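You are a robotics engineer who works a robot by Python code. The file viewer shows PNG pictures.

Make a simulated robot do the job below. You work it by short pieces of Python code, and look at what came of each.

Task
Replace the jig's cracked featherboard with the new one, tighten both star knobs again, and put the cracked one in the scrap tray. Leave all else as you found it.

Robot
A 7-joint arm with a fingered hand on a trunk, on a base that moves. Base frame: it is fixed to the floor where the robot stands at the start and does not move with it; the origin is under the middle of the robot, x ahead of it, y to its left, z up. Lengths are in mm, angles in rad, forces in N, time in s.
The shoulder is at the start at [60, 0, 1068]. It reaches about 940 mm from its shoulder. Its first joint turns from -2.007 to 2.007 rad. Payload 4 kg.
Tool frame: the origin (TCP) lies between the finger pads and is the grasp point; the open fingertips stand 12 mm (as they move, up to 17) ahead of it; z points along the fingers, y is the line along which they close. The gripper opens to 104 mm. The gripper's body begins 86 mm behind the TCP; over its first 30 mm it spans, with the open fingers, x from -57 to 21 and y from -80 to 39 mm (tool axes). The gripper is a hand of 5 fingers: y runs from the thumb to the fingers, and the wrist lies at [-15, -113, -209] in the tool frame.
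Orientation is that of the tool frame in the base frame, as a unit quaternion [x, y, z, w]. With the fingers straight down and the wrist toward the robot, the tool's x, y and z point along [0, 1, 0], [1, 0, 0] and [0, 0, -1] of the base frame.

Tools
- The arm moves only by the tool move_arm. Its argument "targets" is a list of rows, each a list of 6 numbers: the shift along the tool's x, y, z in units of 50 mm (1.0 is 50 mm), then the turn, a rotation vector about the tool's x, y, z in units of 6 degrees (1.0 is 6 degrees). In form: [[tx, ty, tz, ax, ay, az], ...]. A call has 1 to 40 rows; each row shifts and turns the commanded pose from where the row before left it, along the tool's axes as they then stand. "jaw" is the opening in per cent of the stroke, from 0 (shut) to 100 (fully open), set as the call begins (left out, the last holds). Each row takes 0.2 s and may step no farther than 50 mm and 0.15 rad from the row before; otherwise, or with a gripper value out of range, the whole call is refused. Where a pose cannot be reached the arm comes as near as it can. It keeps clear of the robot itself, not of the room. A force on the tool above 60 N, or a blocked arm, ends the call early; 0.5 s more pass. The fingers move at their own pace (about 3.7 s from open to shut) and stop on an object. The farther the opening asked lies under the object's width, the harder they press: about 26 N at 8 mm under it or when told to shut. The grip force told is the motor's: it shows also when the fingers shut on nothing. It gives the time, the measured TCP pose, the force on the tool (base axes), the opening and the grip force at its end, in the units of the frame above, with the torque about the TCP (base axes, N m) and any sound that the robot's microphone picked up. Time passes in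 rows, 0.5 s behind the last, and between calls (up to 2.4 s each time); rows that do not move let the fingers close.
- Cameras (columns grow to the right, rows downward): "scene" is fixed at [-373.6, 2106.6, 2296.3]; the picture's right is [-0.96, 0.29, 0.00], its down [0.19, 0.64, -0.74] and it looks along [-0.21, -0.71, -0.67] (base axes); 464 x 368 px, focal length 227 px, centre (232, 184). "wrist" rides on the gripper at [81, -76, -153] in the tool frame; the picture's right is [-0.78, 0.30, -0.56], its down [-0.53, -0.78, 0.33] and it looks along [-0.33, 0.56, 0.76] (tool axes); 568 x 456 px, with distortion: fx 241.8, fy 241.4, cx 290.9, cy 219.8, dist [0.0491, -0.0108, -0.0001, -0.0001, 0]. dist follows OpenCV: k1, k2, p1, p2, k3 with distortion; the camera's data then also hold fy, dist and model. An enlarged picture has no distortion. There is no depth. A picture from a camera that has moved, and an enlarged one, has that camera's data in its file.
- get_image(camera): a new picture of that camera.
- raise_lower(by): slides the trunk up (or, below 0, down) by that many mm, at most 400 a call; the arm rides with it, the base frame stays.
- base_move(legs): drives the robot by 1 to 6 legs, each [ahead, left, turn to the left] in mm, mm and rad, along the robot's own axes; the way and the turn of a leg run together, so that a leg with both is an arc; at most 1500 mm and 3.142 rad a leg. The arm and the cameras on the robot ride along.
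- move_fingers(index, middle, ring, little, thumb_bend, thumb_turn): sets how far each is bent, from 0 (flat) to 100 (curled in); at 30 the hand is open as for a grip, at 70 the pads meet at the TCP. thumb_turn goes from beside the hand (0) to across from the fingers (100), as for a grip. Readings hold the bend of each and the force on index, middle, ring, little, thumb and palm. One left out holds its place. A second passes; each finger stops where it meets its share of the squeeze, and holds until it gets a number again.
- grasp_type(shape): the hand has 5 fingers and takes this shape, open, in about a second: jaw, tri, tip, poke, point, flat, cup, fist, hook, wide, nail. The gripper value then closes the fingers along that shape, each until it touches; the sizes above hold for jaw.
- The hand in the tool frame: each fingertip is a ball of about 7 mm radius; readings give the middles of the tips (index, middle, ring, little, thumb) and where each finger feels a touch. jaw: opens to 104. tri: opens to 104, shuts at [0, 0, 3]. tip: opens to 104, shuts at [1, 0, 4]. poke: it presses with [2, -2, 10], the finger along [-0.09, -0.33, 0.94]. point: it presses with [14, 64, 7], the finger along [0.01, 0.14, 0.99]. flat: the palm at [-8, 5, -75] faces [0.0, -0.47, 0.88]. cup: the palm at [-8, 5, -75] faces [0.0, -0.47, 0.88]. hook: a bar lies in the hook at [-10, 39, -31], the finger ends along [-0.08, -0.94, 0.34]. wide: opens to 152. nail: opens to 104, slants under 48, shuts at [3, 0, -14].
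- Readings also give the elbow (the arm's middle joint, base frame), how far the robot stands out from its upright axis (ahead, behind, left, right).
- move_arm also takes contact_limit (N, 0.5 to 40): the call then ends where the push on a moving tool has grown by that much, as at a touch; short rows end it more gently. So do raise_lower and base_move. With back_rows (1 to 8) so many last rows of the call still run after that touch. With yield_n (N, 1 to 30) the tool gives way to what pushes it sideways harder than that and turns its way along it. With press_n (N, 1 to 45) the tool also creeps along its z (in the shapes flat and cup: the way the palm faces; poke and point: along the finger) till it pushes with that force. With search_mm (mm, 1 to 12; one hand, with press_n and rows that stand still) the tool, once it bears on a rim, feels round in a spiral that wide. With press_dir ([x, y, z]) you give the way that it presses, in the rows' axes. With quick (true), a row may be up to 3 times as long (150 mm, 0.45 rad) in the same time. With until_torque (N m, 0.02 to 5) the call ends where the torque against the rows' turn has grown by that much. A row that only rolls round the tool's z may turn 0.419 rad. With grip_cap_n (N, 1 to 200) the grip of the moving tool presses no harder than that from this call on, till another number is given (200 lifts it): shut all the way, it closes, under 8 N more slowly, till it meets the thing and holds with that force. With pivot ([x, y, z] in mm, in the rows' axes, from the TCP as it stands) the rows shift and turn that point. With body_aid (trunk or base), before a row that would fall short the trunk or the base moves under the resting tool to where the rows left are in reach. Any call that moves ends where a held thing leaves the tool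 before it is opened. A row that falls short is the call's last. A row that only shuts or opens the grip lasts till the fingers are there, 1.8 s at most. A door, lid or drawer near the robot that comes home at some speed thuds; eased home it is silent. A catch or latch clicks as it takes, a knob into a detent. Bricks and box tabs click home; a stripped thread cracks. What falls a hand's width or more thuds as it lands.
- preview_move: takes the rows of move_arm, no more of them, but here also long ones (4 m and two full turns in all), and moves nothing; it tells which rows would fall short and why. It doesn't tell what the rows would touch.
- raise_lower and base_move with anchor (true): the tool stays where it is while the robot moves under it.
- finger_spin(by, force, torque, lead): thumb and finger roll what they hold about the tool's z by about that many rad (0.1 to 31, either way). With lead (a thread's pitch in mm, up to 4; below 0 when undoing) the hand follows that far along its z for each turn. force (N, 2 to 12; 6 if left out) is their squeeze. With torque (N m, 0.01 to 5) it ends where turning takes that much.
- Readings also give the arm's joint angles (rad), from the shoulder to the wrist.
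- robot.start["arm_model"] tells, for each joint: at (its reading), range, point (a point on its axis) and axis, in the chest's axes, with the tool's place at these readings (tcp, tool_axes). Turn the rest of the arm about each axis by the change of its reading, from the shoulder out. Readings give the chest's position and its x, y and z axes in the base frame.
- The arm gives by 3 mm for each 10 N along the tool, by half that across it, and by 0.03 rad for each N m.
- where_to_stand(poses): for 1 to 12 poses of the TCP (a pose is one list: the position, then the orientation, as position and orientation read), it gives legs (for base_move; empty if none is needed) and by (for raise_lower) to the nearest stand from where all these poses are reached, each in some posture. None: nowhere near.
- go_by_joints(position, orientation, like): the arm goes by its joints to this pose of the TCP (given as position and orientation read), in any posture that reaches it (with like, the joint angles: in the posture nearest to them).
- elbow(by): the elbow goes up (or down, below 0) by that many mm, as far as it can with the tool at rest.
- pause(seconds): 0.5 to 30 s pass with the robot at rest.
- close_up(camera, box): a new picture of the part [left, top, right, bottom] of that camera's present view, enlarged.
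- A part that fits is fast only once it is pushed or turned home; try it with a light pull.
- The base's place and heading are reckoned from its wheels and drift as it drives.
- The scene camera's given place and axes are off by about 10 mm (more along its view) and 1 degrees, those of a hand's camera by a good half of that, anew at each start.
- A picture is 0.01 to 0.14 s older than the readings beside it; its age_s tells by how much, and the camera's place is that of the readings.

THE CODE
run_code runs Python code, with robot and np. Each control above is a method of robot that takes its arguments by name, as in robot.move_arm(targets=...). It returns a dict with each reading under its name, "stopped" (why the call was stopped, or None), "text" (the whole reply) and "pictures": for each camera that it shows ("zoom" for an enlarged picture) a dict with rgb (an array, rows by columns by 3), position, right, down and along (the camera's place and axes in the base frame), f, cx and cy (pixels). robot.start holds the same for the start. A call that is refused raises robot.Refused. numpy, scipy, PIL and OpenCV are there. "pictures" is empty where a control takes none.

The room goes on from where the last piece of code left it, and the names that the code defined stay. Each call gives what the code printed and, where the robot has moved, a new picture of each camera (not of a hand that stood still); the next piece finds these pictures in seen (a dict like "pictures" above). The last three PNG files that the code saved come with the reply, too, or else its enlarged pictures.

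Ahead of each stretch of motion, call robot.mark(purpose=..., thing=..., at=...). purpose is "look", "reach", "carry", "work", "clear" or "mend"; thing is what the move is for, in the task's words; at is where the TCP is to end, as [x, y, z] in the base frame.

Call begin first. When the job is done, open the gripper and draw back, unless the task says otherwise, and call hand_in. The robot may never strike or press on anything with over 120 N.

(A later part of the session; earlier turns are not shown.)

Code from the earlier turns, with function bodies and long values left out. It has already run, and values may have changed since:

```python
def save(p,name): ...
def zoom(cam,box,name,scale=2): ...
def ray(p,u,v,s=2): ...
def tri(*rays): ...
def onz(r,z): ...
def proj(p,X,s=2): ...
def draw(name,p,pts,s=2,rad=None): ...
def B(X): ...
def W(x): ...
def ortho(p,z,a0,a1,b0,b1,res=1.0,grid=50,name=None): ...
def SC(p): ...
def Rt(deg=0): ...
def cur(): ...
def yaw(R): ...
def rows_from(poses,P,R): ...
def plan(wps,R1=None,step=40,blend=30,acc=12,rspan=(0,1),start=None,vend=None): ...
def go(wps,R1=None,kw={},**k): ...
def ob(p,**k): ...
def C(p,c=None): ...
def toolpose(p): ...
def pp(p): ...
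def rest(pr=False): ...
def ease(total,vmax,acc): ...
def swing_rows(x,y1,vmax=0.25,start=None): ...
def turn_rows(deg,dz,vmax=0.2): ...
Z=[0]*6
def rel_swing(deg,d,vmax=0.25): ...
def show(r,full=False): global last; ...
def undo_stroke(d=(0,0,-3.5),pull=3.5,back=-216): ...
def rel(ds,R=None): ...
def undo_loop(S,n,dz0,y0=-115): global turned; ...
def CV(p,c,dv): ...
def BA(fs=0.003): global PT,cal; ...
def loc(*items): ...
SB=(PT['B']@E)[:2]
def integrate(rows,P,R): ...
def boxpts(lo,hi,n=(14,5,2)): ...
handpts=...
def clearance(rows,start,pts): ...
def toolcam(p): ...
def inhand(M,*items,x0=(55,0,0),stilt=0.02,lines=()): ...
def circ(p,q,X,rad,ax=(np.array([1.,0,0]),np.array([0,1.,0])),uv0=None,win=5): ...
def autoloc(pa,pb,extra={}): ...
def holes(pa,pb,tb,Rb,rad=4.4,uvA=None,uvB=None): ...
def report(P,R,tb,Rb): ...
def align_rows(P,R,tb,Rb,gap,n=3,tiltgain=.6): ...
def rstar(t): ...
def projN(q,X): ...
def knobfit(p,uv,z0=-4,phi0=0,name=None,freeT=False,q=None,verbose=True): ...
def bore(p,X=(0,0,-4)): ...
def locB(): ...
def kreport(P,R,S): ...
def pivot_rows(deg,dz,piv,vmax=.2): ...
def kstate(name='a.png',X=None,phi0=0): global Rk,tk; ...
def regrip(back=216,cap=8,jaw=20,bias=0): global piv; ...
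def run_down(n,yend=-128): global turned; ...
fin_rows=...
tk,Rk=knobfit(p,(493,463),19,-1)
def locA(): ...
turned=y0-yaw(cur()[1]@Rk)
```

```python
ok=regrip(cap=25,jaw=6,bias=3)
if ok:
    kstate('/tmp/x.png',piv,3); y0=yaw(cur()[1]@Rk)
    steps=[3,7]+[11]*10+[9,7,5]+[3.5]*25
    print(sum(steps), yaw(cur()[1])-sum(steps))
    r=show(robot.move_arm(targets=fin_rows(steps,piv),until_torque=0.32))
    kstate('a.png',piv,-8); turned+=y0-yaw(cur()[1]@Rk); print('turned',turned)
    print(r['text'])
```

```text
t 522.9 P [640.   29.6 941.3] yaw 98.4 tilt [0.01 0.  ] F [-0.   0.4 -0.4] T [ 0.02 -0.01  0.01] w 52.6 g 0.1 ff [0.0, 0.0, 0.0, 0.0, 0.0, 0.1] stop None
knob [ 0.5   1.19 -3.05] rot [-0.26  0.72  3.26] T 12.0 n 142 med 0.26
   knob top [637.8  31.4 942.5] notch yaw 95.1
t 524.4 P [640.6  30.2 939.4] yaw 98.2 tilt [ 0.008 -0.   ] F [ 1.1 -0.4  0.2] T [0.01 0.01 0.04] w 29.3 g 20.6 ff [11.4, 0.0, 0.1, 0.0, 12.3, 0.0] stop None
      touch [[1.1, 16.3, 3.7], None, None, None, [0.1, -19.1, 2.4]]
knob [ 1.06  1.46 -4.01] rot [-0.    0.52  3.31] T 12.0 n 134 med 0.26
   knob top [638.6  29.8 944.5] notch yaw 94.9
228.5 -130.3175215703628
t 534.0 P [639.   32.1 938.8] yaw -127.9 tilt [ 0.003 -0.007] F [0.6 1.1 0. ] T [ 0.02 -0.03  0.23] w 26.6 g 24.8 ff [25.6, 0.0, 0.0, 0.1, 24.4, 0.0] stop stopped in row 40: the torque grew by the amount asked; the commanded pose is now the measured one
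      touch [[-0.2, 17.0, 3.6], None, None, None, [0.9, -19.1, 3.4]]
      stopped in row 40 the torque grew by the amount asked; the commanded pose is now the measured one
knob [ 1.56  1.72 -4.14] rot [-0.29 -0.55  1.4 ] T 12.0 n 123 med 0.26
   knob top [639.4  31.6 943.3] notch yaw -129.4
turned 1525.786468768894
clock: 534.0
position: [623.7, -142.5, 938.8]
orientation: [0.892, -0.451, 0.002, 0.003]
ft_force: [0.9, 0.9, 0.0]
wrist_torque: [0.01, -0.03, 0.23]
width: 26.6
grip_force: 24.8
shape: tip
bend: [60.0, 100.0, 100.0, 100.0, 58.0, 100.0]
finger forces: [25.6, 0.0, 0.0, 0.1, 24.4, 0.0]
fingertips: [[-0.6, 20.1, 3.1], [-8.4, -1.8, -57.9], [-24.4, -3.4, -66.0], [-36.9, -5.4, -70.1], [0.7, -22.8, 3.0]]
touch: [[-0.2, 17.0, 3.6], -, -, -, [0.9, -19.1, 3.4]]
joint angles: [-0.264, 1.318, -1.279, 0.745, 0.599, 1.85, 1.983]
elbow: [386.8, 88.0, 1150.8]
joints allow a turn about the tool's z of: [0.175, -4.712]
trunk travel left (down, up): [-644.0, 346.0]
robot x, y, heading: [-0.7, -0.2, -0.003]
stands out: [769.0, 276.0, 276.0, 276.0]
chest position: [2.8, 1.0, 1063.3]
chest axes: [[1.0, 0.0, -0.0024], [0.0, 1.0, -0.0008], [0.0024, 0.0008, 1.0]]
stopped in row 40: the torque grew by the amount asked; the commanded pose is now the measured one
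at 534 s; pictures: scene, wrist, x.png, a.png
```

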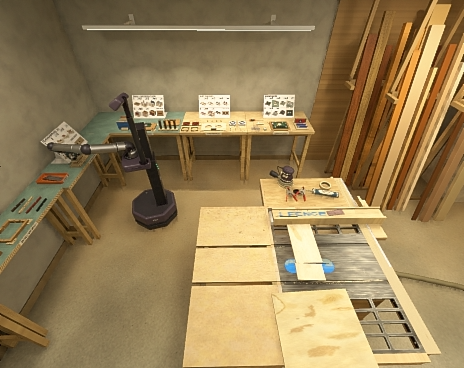

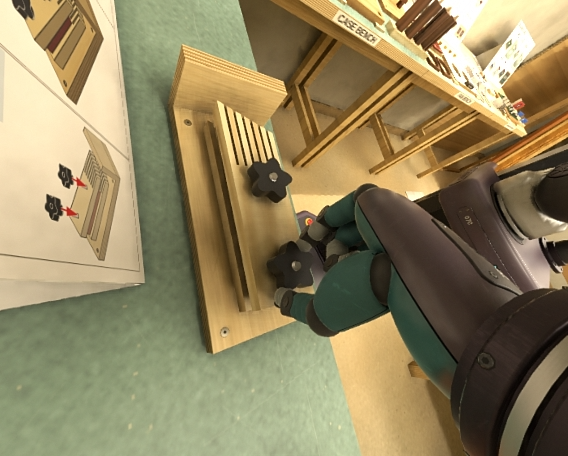

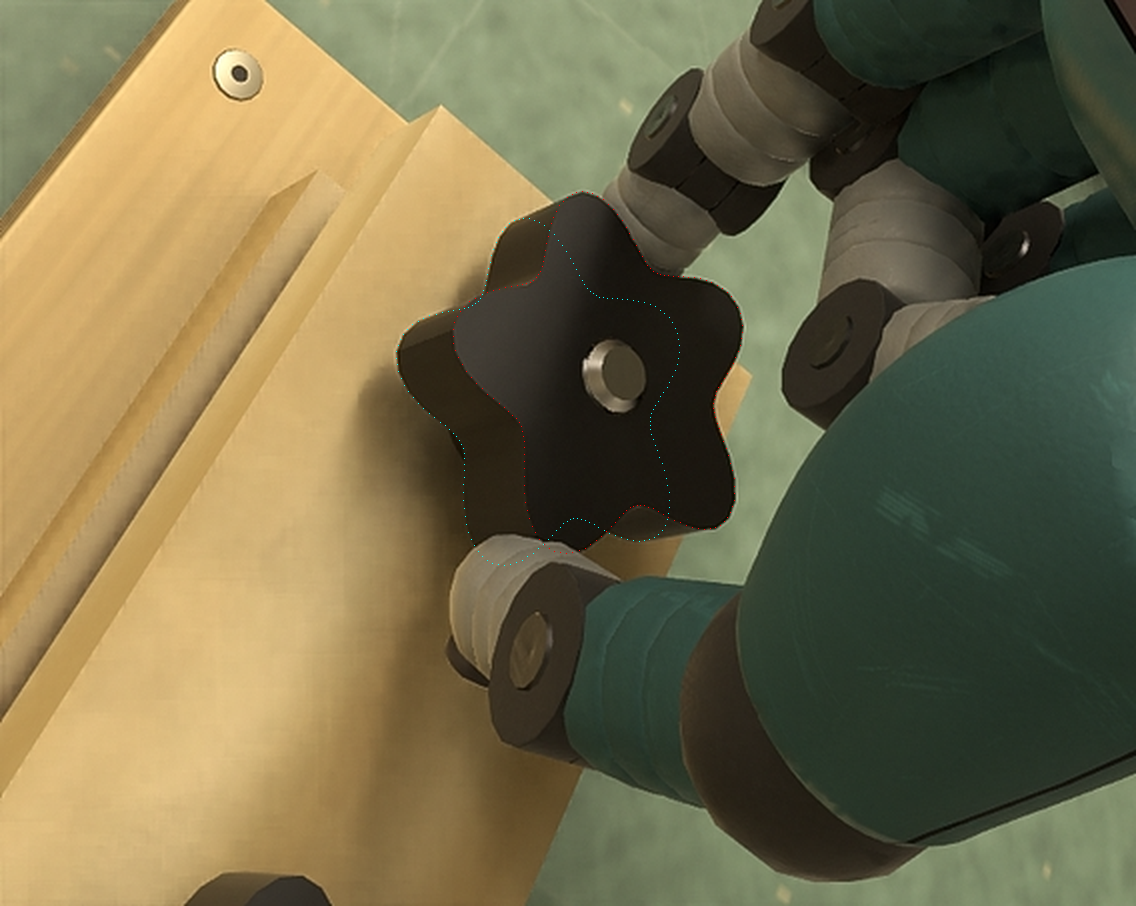

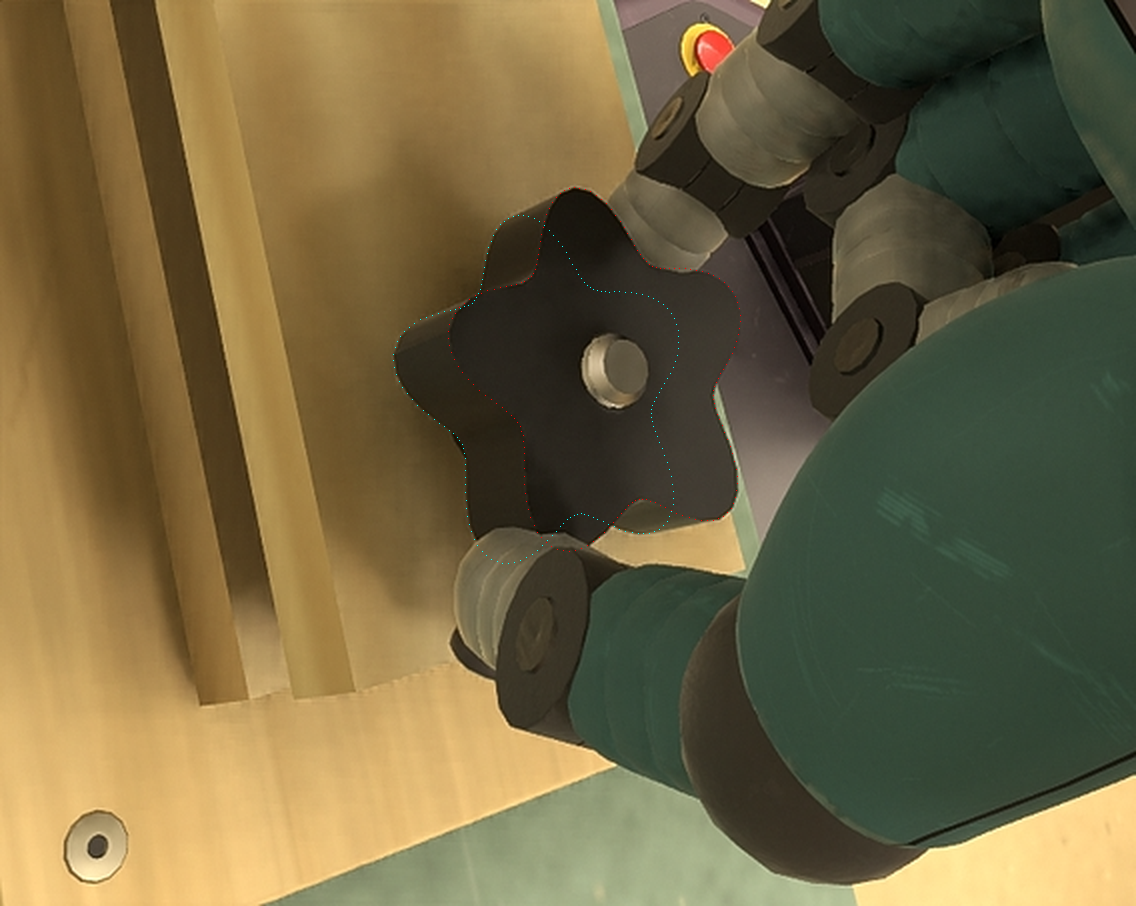

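```python
robot.mark(purpose='clear',thing='star knob',at=W([639,31,939]).tolist())
r=show(robot.move_arm(targets=[Z],jaw=50))
kstate('/tmp/x.png',tk,0)
robot.mark(purpose='reach',thing='star knob',at=W([638.4,-49.5,939]).tolist())
P,R=rest(); p=B(P)
r=go([(p[0],p[1],978),(638.4,-49.5,978),(638.4,-49.5,964)],Rt(-71.5),start=(P,R))
P,R=rest()
X=R.T@(W([*SB,943.1])-P); print(X)
p=zoom('wrist',[215,200,335,340],'a.png')
```

```text
t 536.3 P [638.9  32.4 937.6] yaw -128.4 tilt [ 0.002 -0.009] F [ 0.3 -0.2 -0.4] T [-0.05  0.01  0.01] w 52.4 g 0.0 ff [0.1, 0.0, 0.0, 0.0, 0.0, 0.0] stop None
knob [ 1.09  1.   -4.33] rot [-0.12 -0.5   0.43] T 12.0 n 135 med 0.27
   knob top [639.2  28.8 943.7] notch yaw -128.9
t 539.1 P [638.  -47.9 966.1] yaw -71.4 tilt [ 0.001 -0.002] F [ 0.1 -0.3 -0.9] T [ 0.01 -0.04  0.01] w 52.4 g 0.1 ff [0.1, 0.1, 0.0, 0.0, 0.0, 0.0] stop None
[ 0.04557578  2.94833858 22.16717497]
at 539 s; pictures: scene, wrist, x.png, a.png
```

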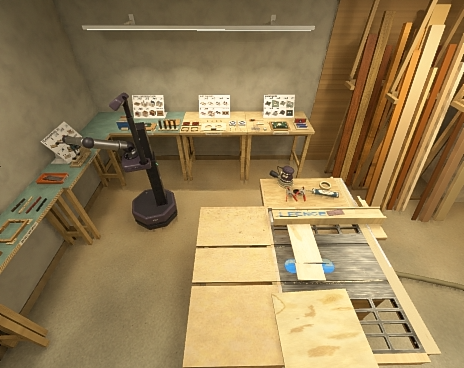

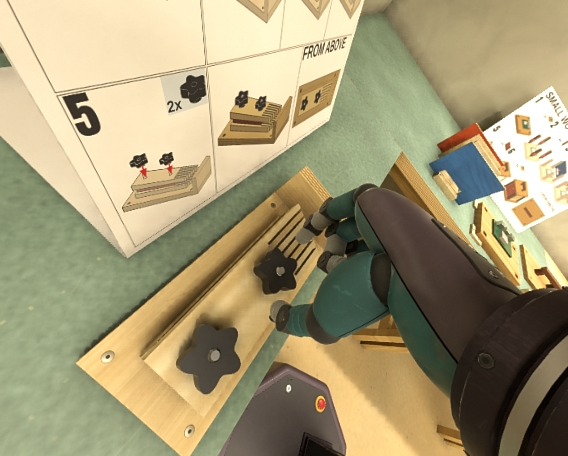

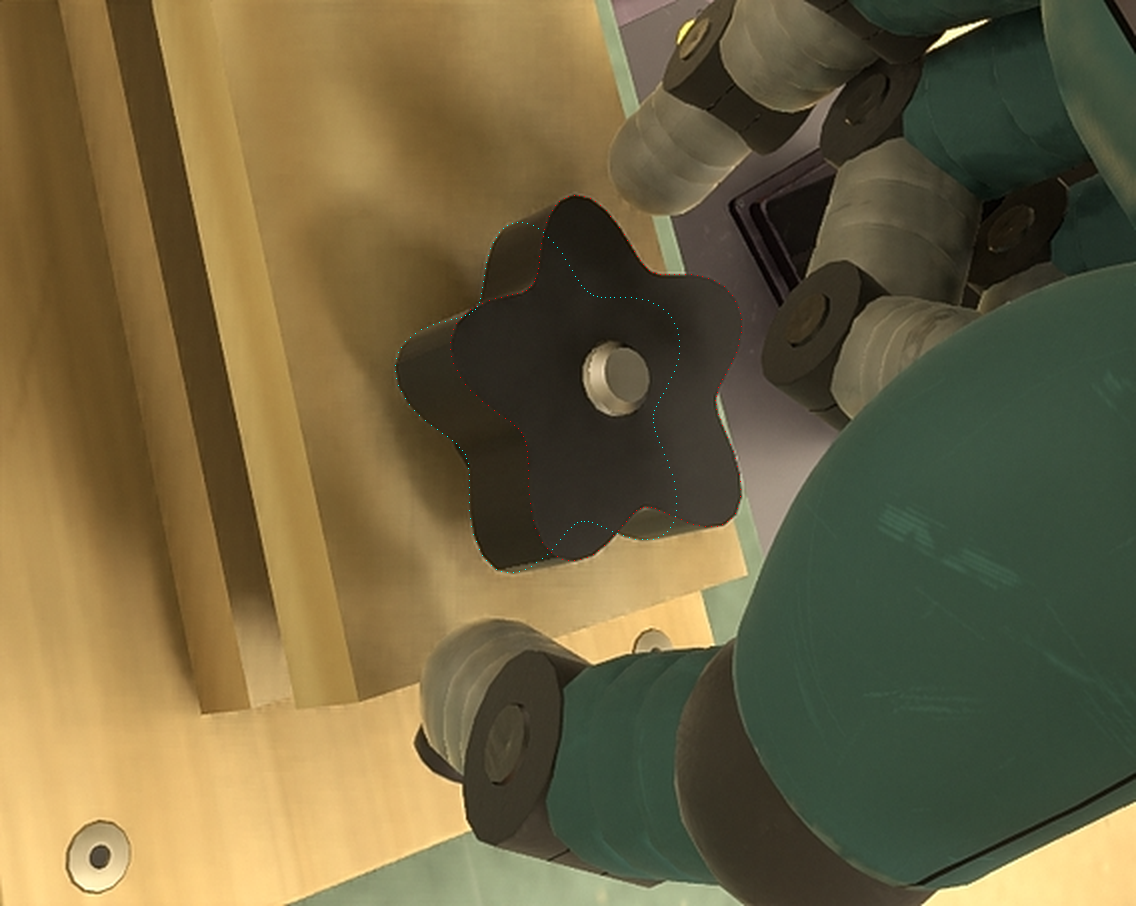

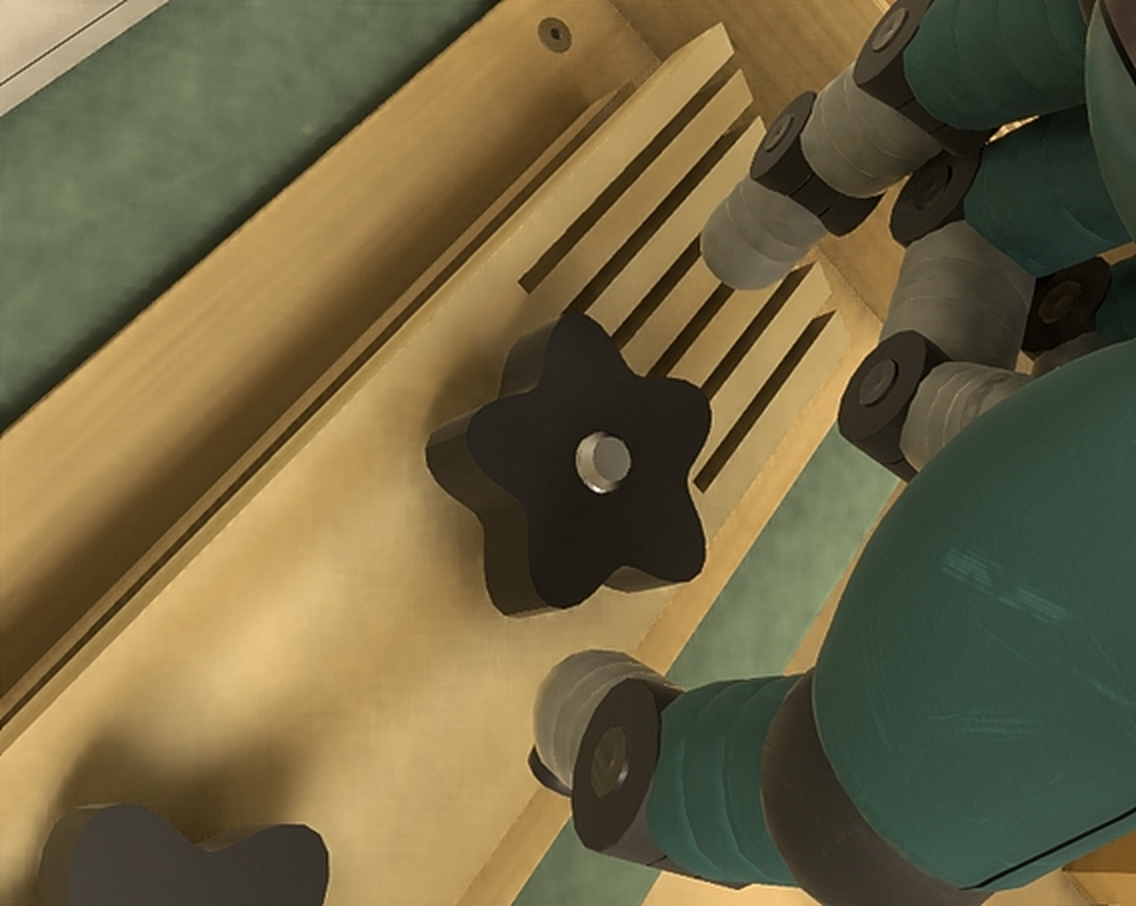

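```python
kstate('/tmp/x.png',X,2)
c=tk-np.array([0.3,1.2,-4.2]); print(c)
if abs(c[0])<4 and abs(c[1])<5 and 22<c[2]<30:
    f=np.array([.15,.3,.3,.17,.08]); g=np.array([.5,.4,.1,0,0])
    r=show(robot.move_arm(targets=[[float(c[0]*b/50),float(c[1]*b/50),float(c[2]*a/50),0,0,0] for a,b in zip(f,g)]))
    kstate('/tmp/x.png',(0.3,1.2,-4.2),2)
    if abs(tk[0])<2.5 and abs(tk[1]-1)<2.5 and -7<tk[2]<-2:
        piv=tk.copy()
        robot.mark(purpose='work',thing='star knob',at=W([638.4,-49.5,939]).tolist())
        r=show(robot.move_arm(targets=[Z],jaw=6,grip_cap_n=25))
        kstate('/tmp/x.png',piv,2); yb0=yaw(cur()[1]@Rk)
        r=show(robot.move_arm(targets=[Z]+fin_rows([1.2]*14,piv),until_torque=0.28))
        kstate('a.png',piv,0); print('knob went',yb0-yaw(cur()[1]@Rk)); print([l for l in r['text'].split('\n') if 'sound' in l or 'heard' in l])
```

```text
knob [ 0.74  2.6  21.36] rot [-0.03 -0.25  1.03] T 12.0 n 152 med 0.26
   knob top [638.9 -48.9 943.9] notch yaw -72.6
[ 0.43979082  1.40318046 25.56462763]
t 540.4 P [639.6 -49.1 938.3] yaw -71.4 tilt [ 0.001 -0.002] F [-0.3 -1.3 -0.8] T [ 0.01 -0.03 -0.03] w 52.4 g 0.0 ff [0.1, 0.0, 0.0, 0.0, 0.0, 0.1] stop None
knob [-0.6   0.45 -4.65] rot [-0.06 -0.14  1.17] T 12.0 n 130 med 0.29
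   knob top [638.7 -49.6 943.3] notch yaw -72.7
t 541.9 P [638.9 -47.5 939. ] yaw -71.4 tilt [-0.002 -0.001] F [-0.8  0.7  0.2] T [ 0.01 -0.02 -0.04] w 31.6 g 19.3 ff [10.9, 0.0, 0.0, 0.1, 12.7, 0.0] stop None
      touch [[0.1, 15.2, 3.2], None, None, None, [-0.5, -19.7, 2.8]]
knob [-0.51  1.07 -5.24] rot [ 0.04 -0.08  1.11] T 12.0 n 113 med 0.26
   knob top [637.8 -49.6 942.4] notch yaw -72.9
t 545.3 P [638.4 -47.7 939. ] yaw -87.8 tilt [-0.004 -0.003] F [ 0.4  3.5 -0.2] T [-0.   -0.02  0.17] w 29.0 g 24.5 ff [22.7, 0.0, 0.0, 0.0, 21.4, 0.0] stop None
      touch [[3.3, 14.6, 3.5], None, None, None, [-2.0, -19.6, 3.0]]
knob [ 0.33  1.02 -5.32] rot [  0.18   0.06 -14.55] T 12.0 n 118 med 0.25
   knob top [639.3 -49.3 943.3] notch yaw -73.3
knob went 0.764041833022759
[]
at 545 s; pictures: scene, wrist, x.png, a.png
```

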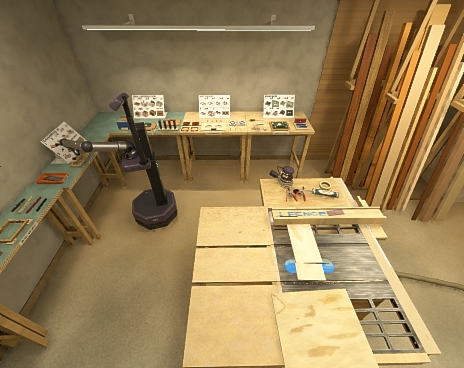

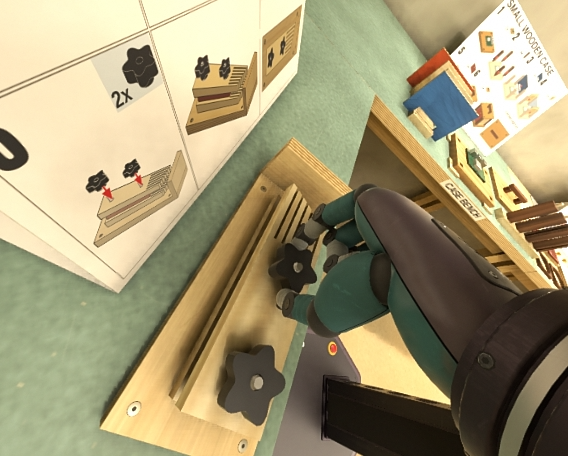

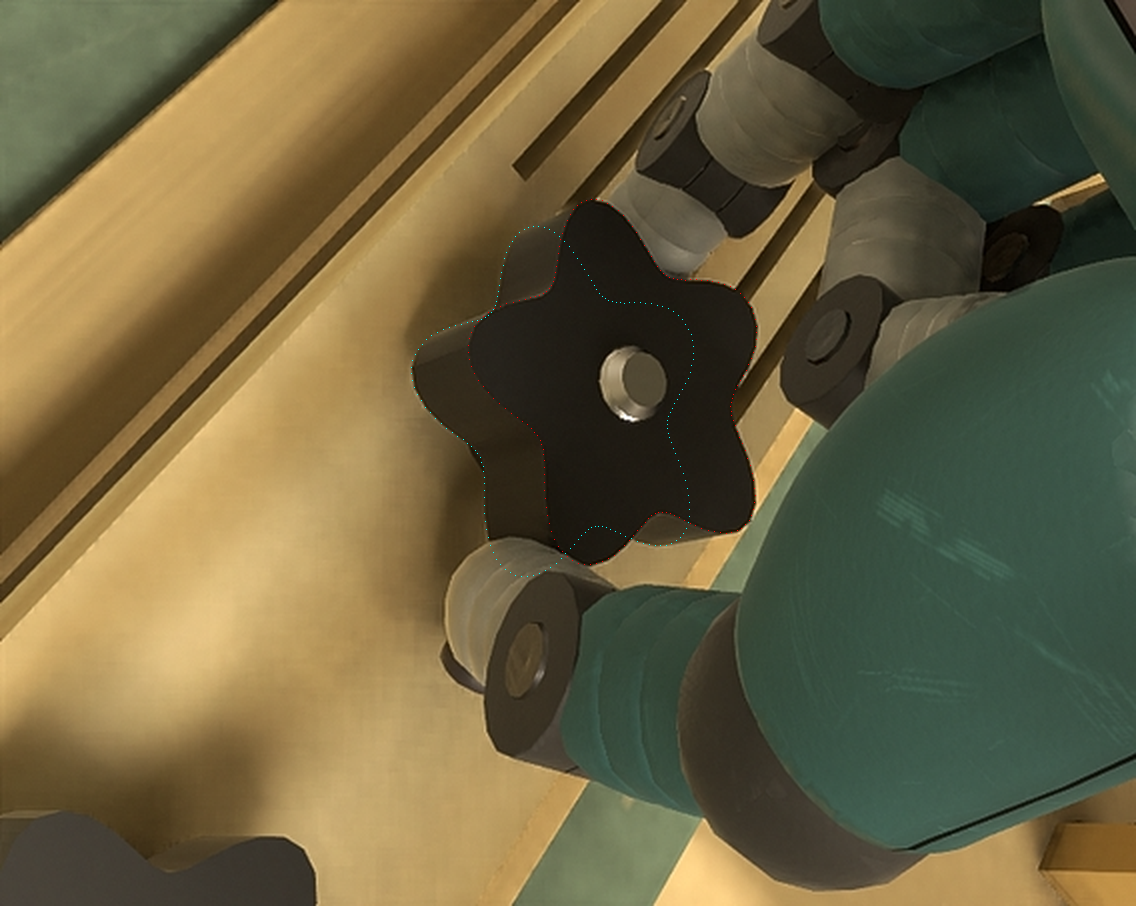

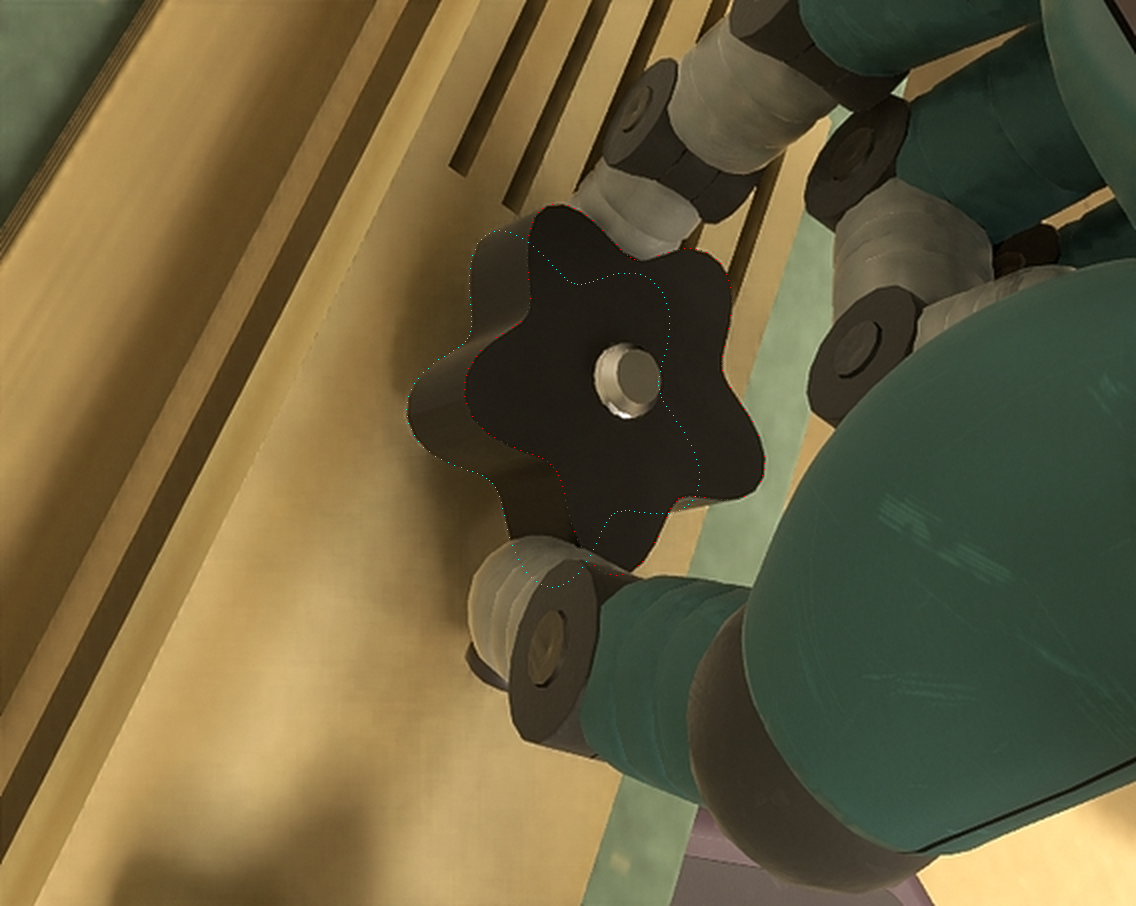

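```python
robot.mark(purpose='clear',thing='star knob',at=W([490,-20,1010]).tolist())
r=show(robot.move_arm(targets=[Z],jaw=55))
kstate('/tmp/x.png',tk,-14)
P,R=rest(); p=B(P)
rows=plan([(p[0],p[1],1000),(490,-20,1010)],Rt(0),start=(P,R))
print(len(rows),clearance(rows[3:],integrate(rows[:3],P,R)[-1],handpts)); print(robot.preview_move(targets=rows)['text'])
r=show(robot.move_arm(targets=rows,jaw=100,grip_cap_n=200))
```

```text
t 546.9 P [639.3 -50.2 937.4] yaw -88.1 tilt [-0.006 -0.003] F [ 0.7  1.1 -0.1] T [-0.    0.05 -0.01] w 58.2 g 0.1 ff [0.1, 0.0, 0.0, 0.1, 0.1, 0.0] stop None
knob [ 0.32 -0.37 -5.43] rot [  0.04   0.05 -15.39] T 12.0 n 145 med 0.27
   knob top [639.  -50.  943.7] notch yaw -72.9
15 {'jig': 90, 'studA': 33, 'studB': 34, 'fence': 45, 'tray': 220, 'kA': 188, 'kB': 137, 'stack': 45, 'sheet': 101, 'wall': 220}
every row is in reach
fingertips at the last pose, as now bent (base frame): [[500.0, -161.0, 1005.0], [460.0, -158.0, 1056.0], [453.0, -174.0, 1064.0], [449.0, -185.0, 1071.0], [431.0, -141.0, 1006.0]]
t 550.5 P [ 491.2  -18.7 1009.2] yaw -0.1 tilt [0.002 0.006] F [-0.2  1.6  0.3] T [ 0.01  0.   -0.02] w 99.3 g 0.1 ff [0.0, 0.0, 0.0, 0.0, 0.1, 0.0] stop None
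at 550 s; pictures: scene, wrist, x.png
```

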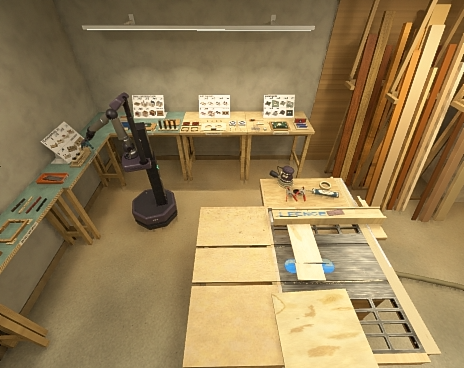

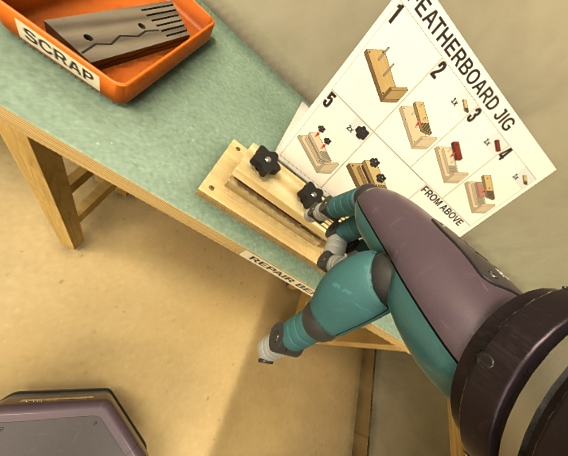

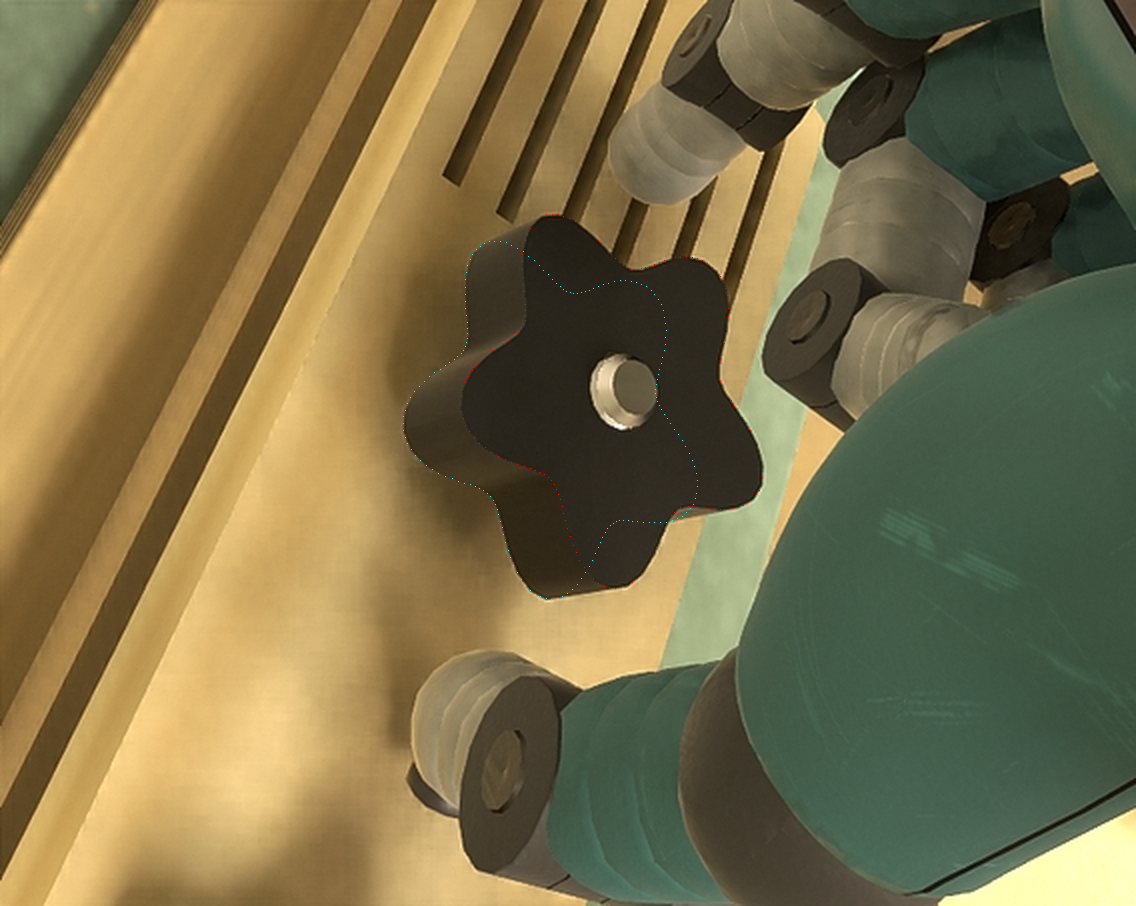

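```python
zoom('wrist',[190,125,350,275],'a.png'); zoom('wrist',[0,0,230,130],'b.png')
from PIL import Image
s0=robot.start['pictures']['scene']['rgb']; s1=robot.get_image(camera='scene')['pictures']['scene']['rgb']
im=np.hstack([np.asarray(s0)[80:290,0:200],np.asarray(s1)[80:290,0:200]]).astype(np.uint8)
Image.fromarray(im).resize((1600,840),Image.LANCZOS).save('c.png')
```

```text
at 550 s; pictures: a.png, b.png, c.png
```

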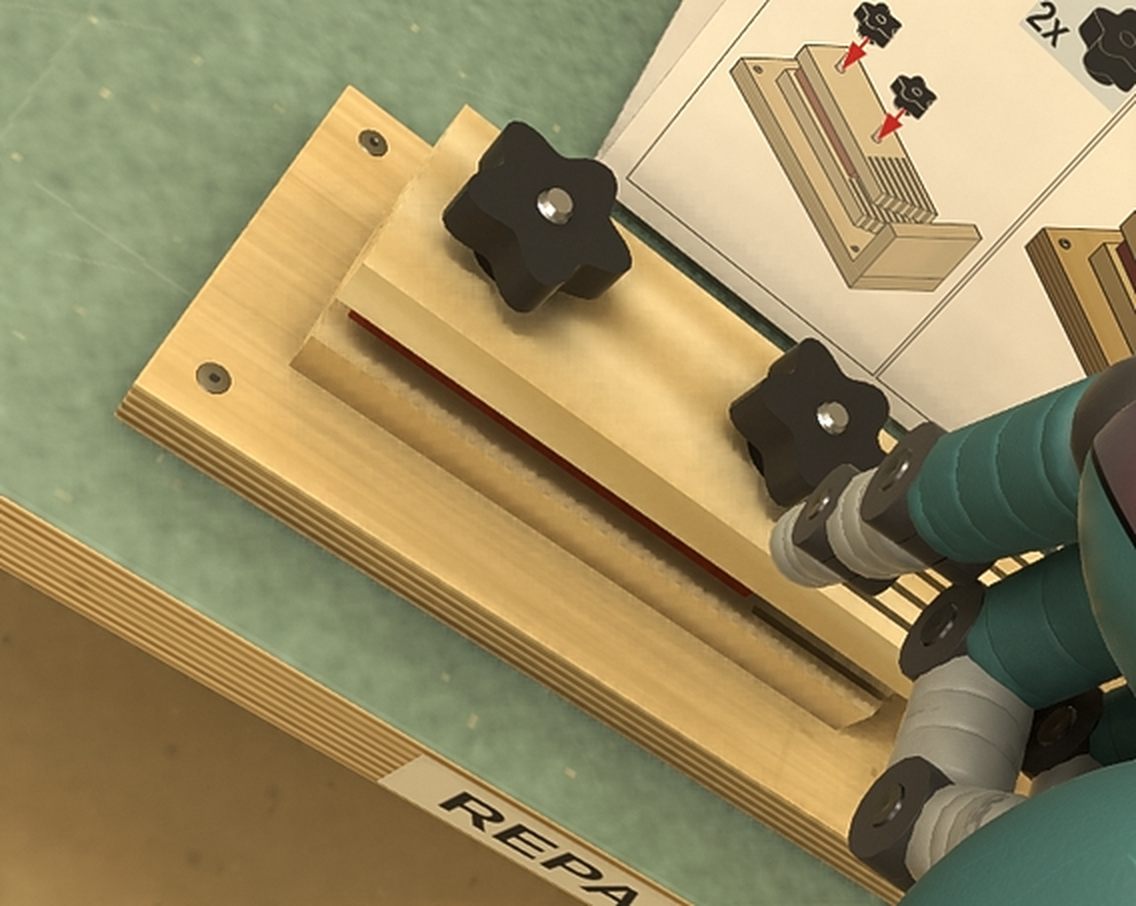

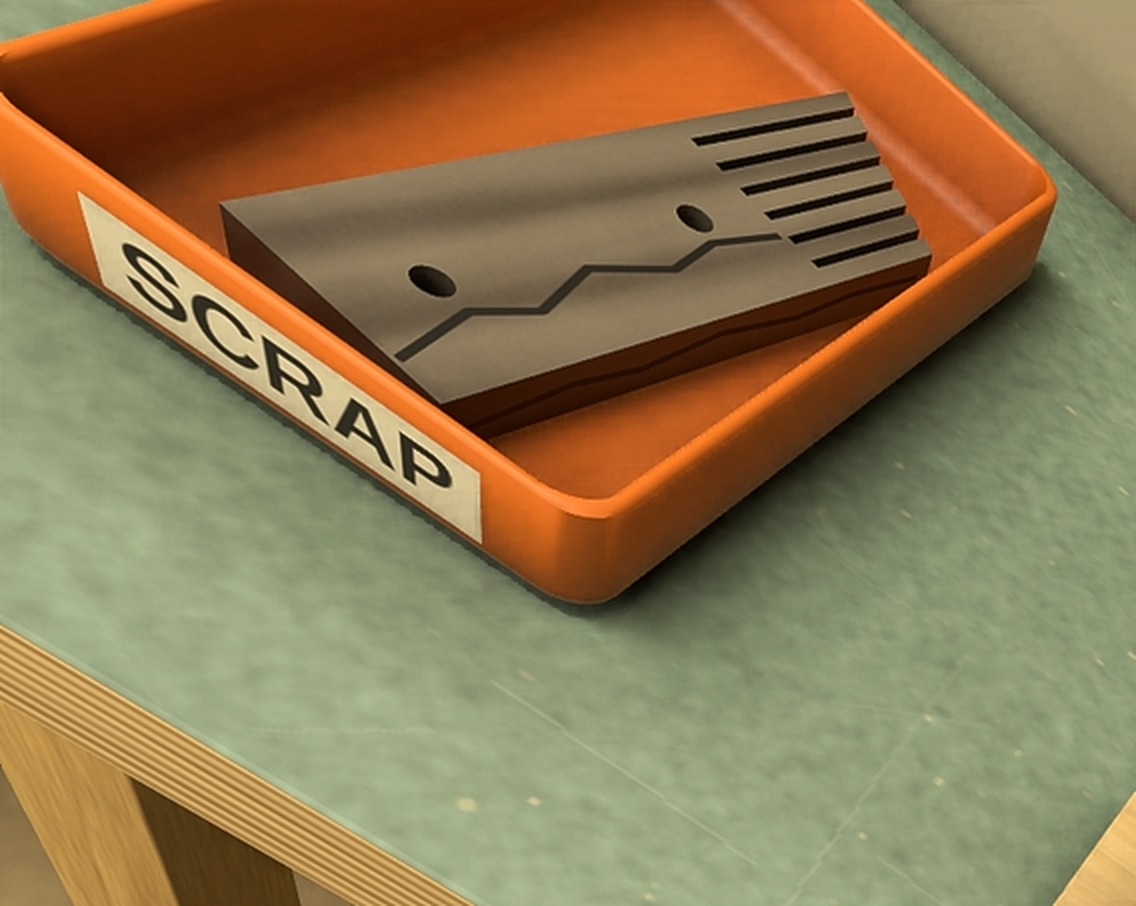

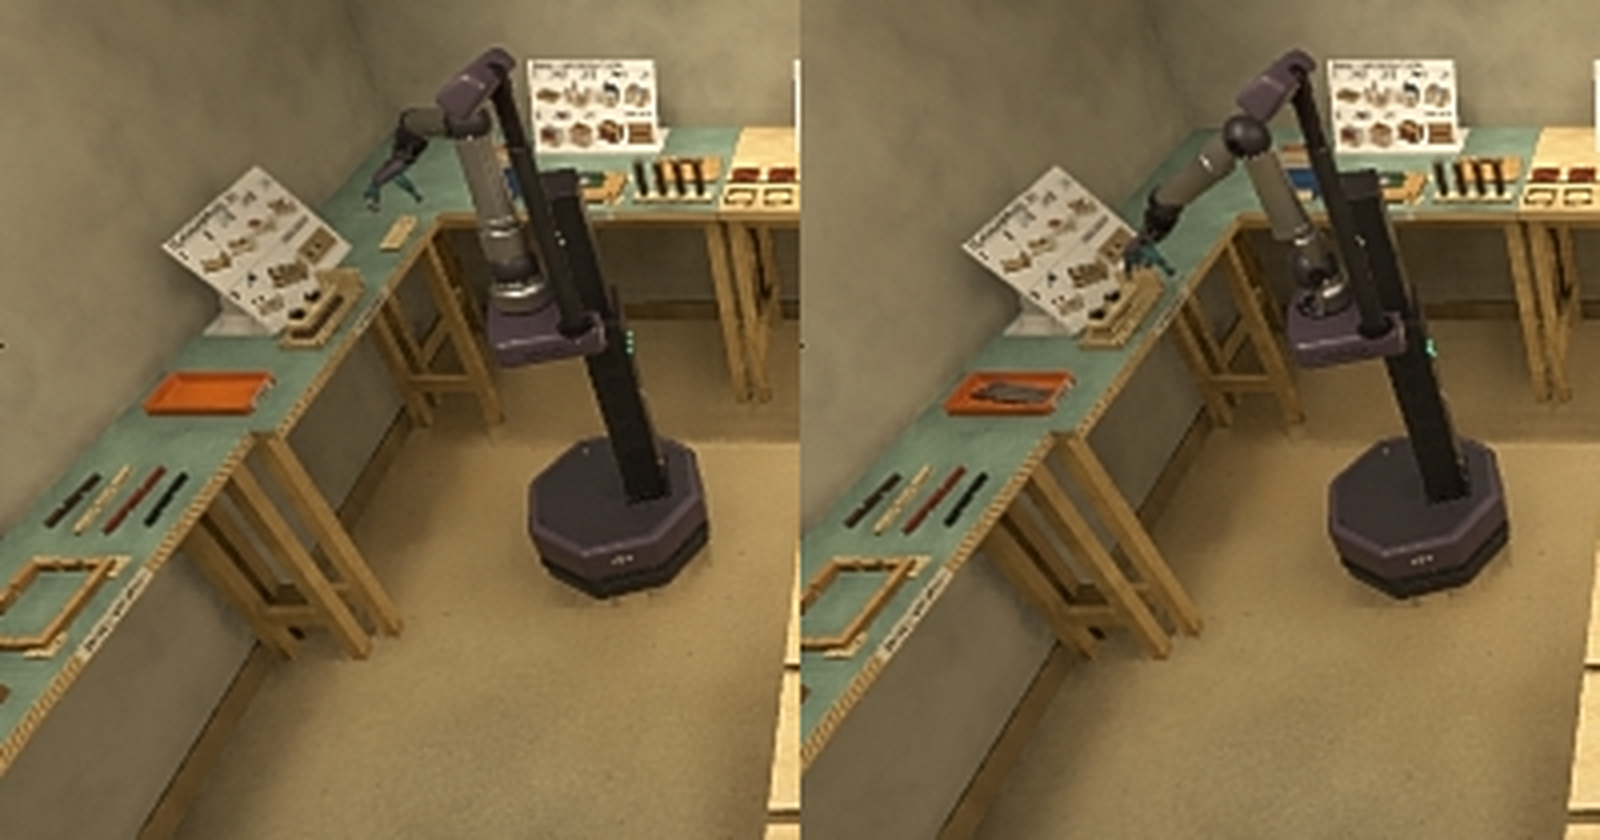

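Request:
hand_in()

```text
Handed in.
```

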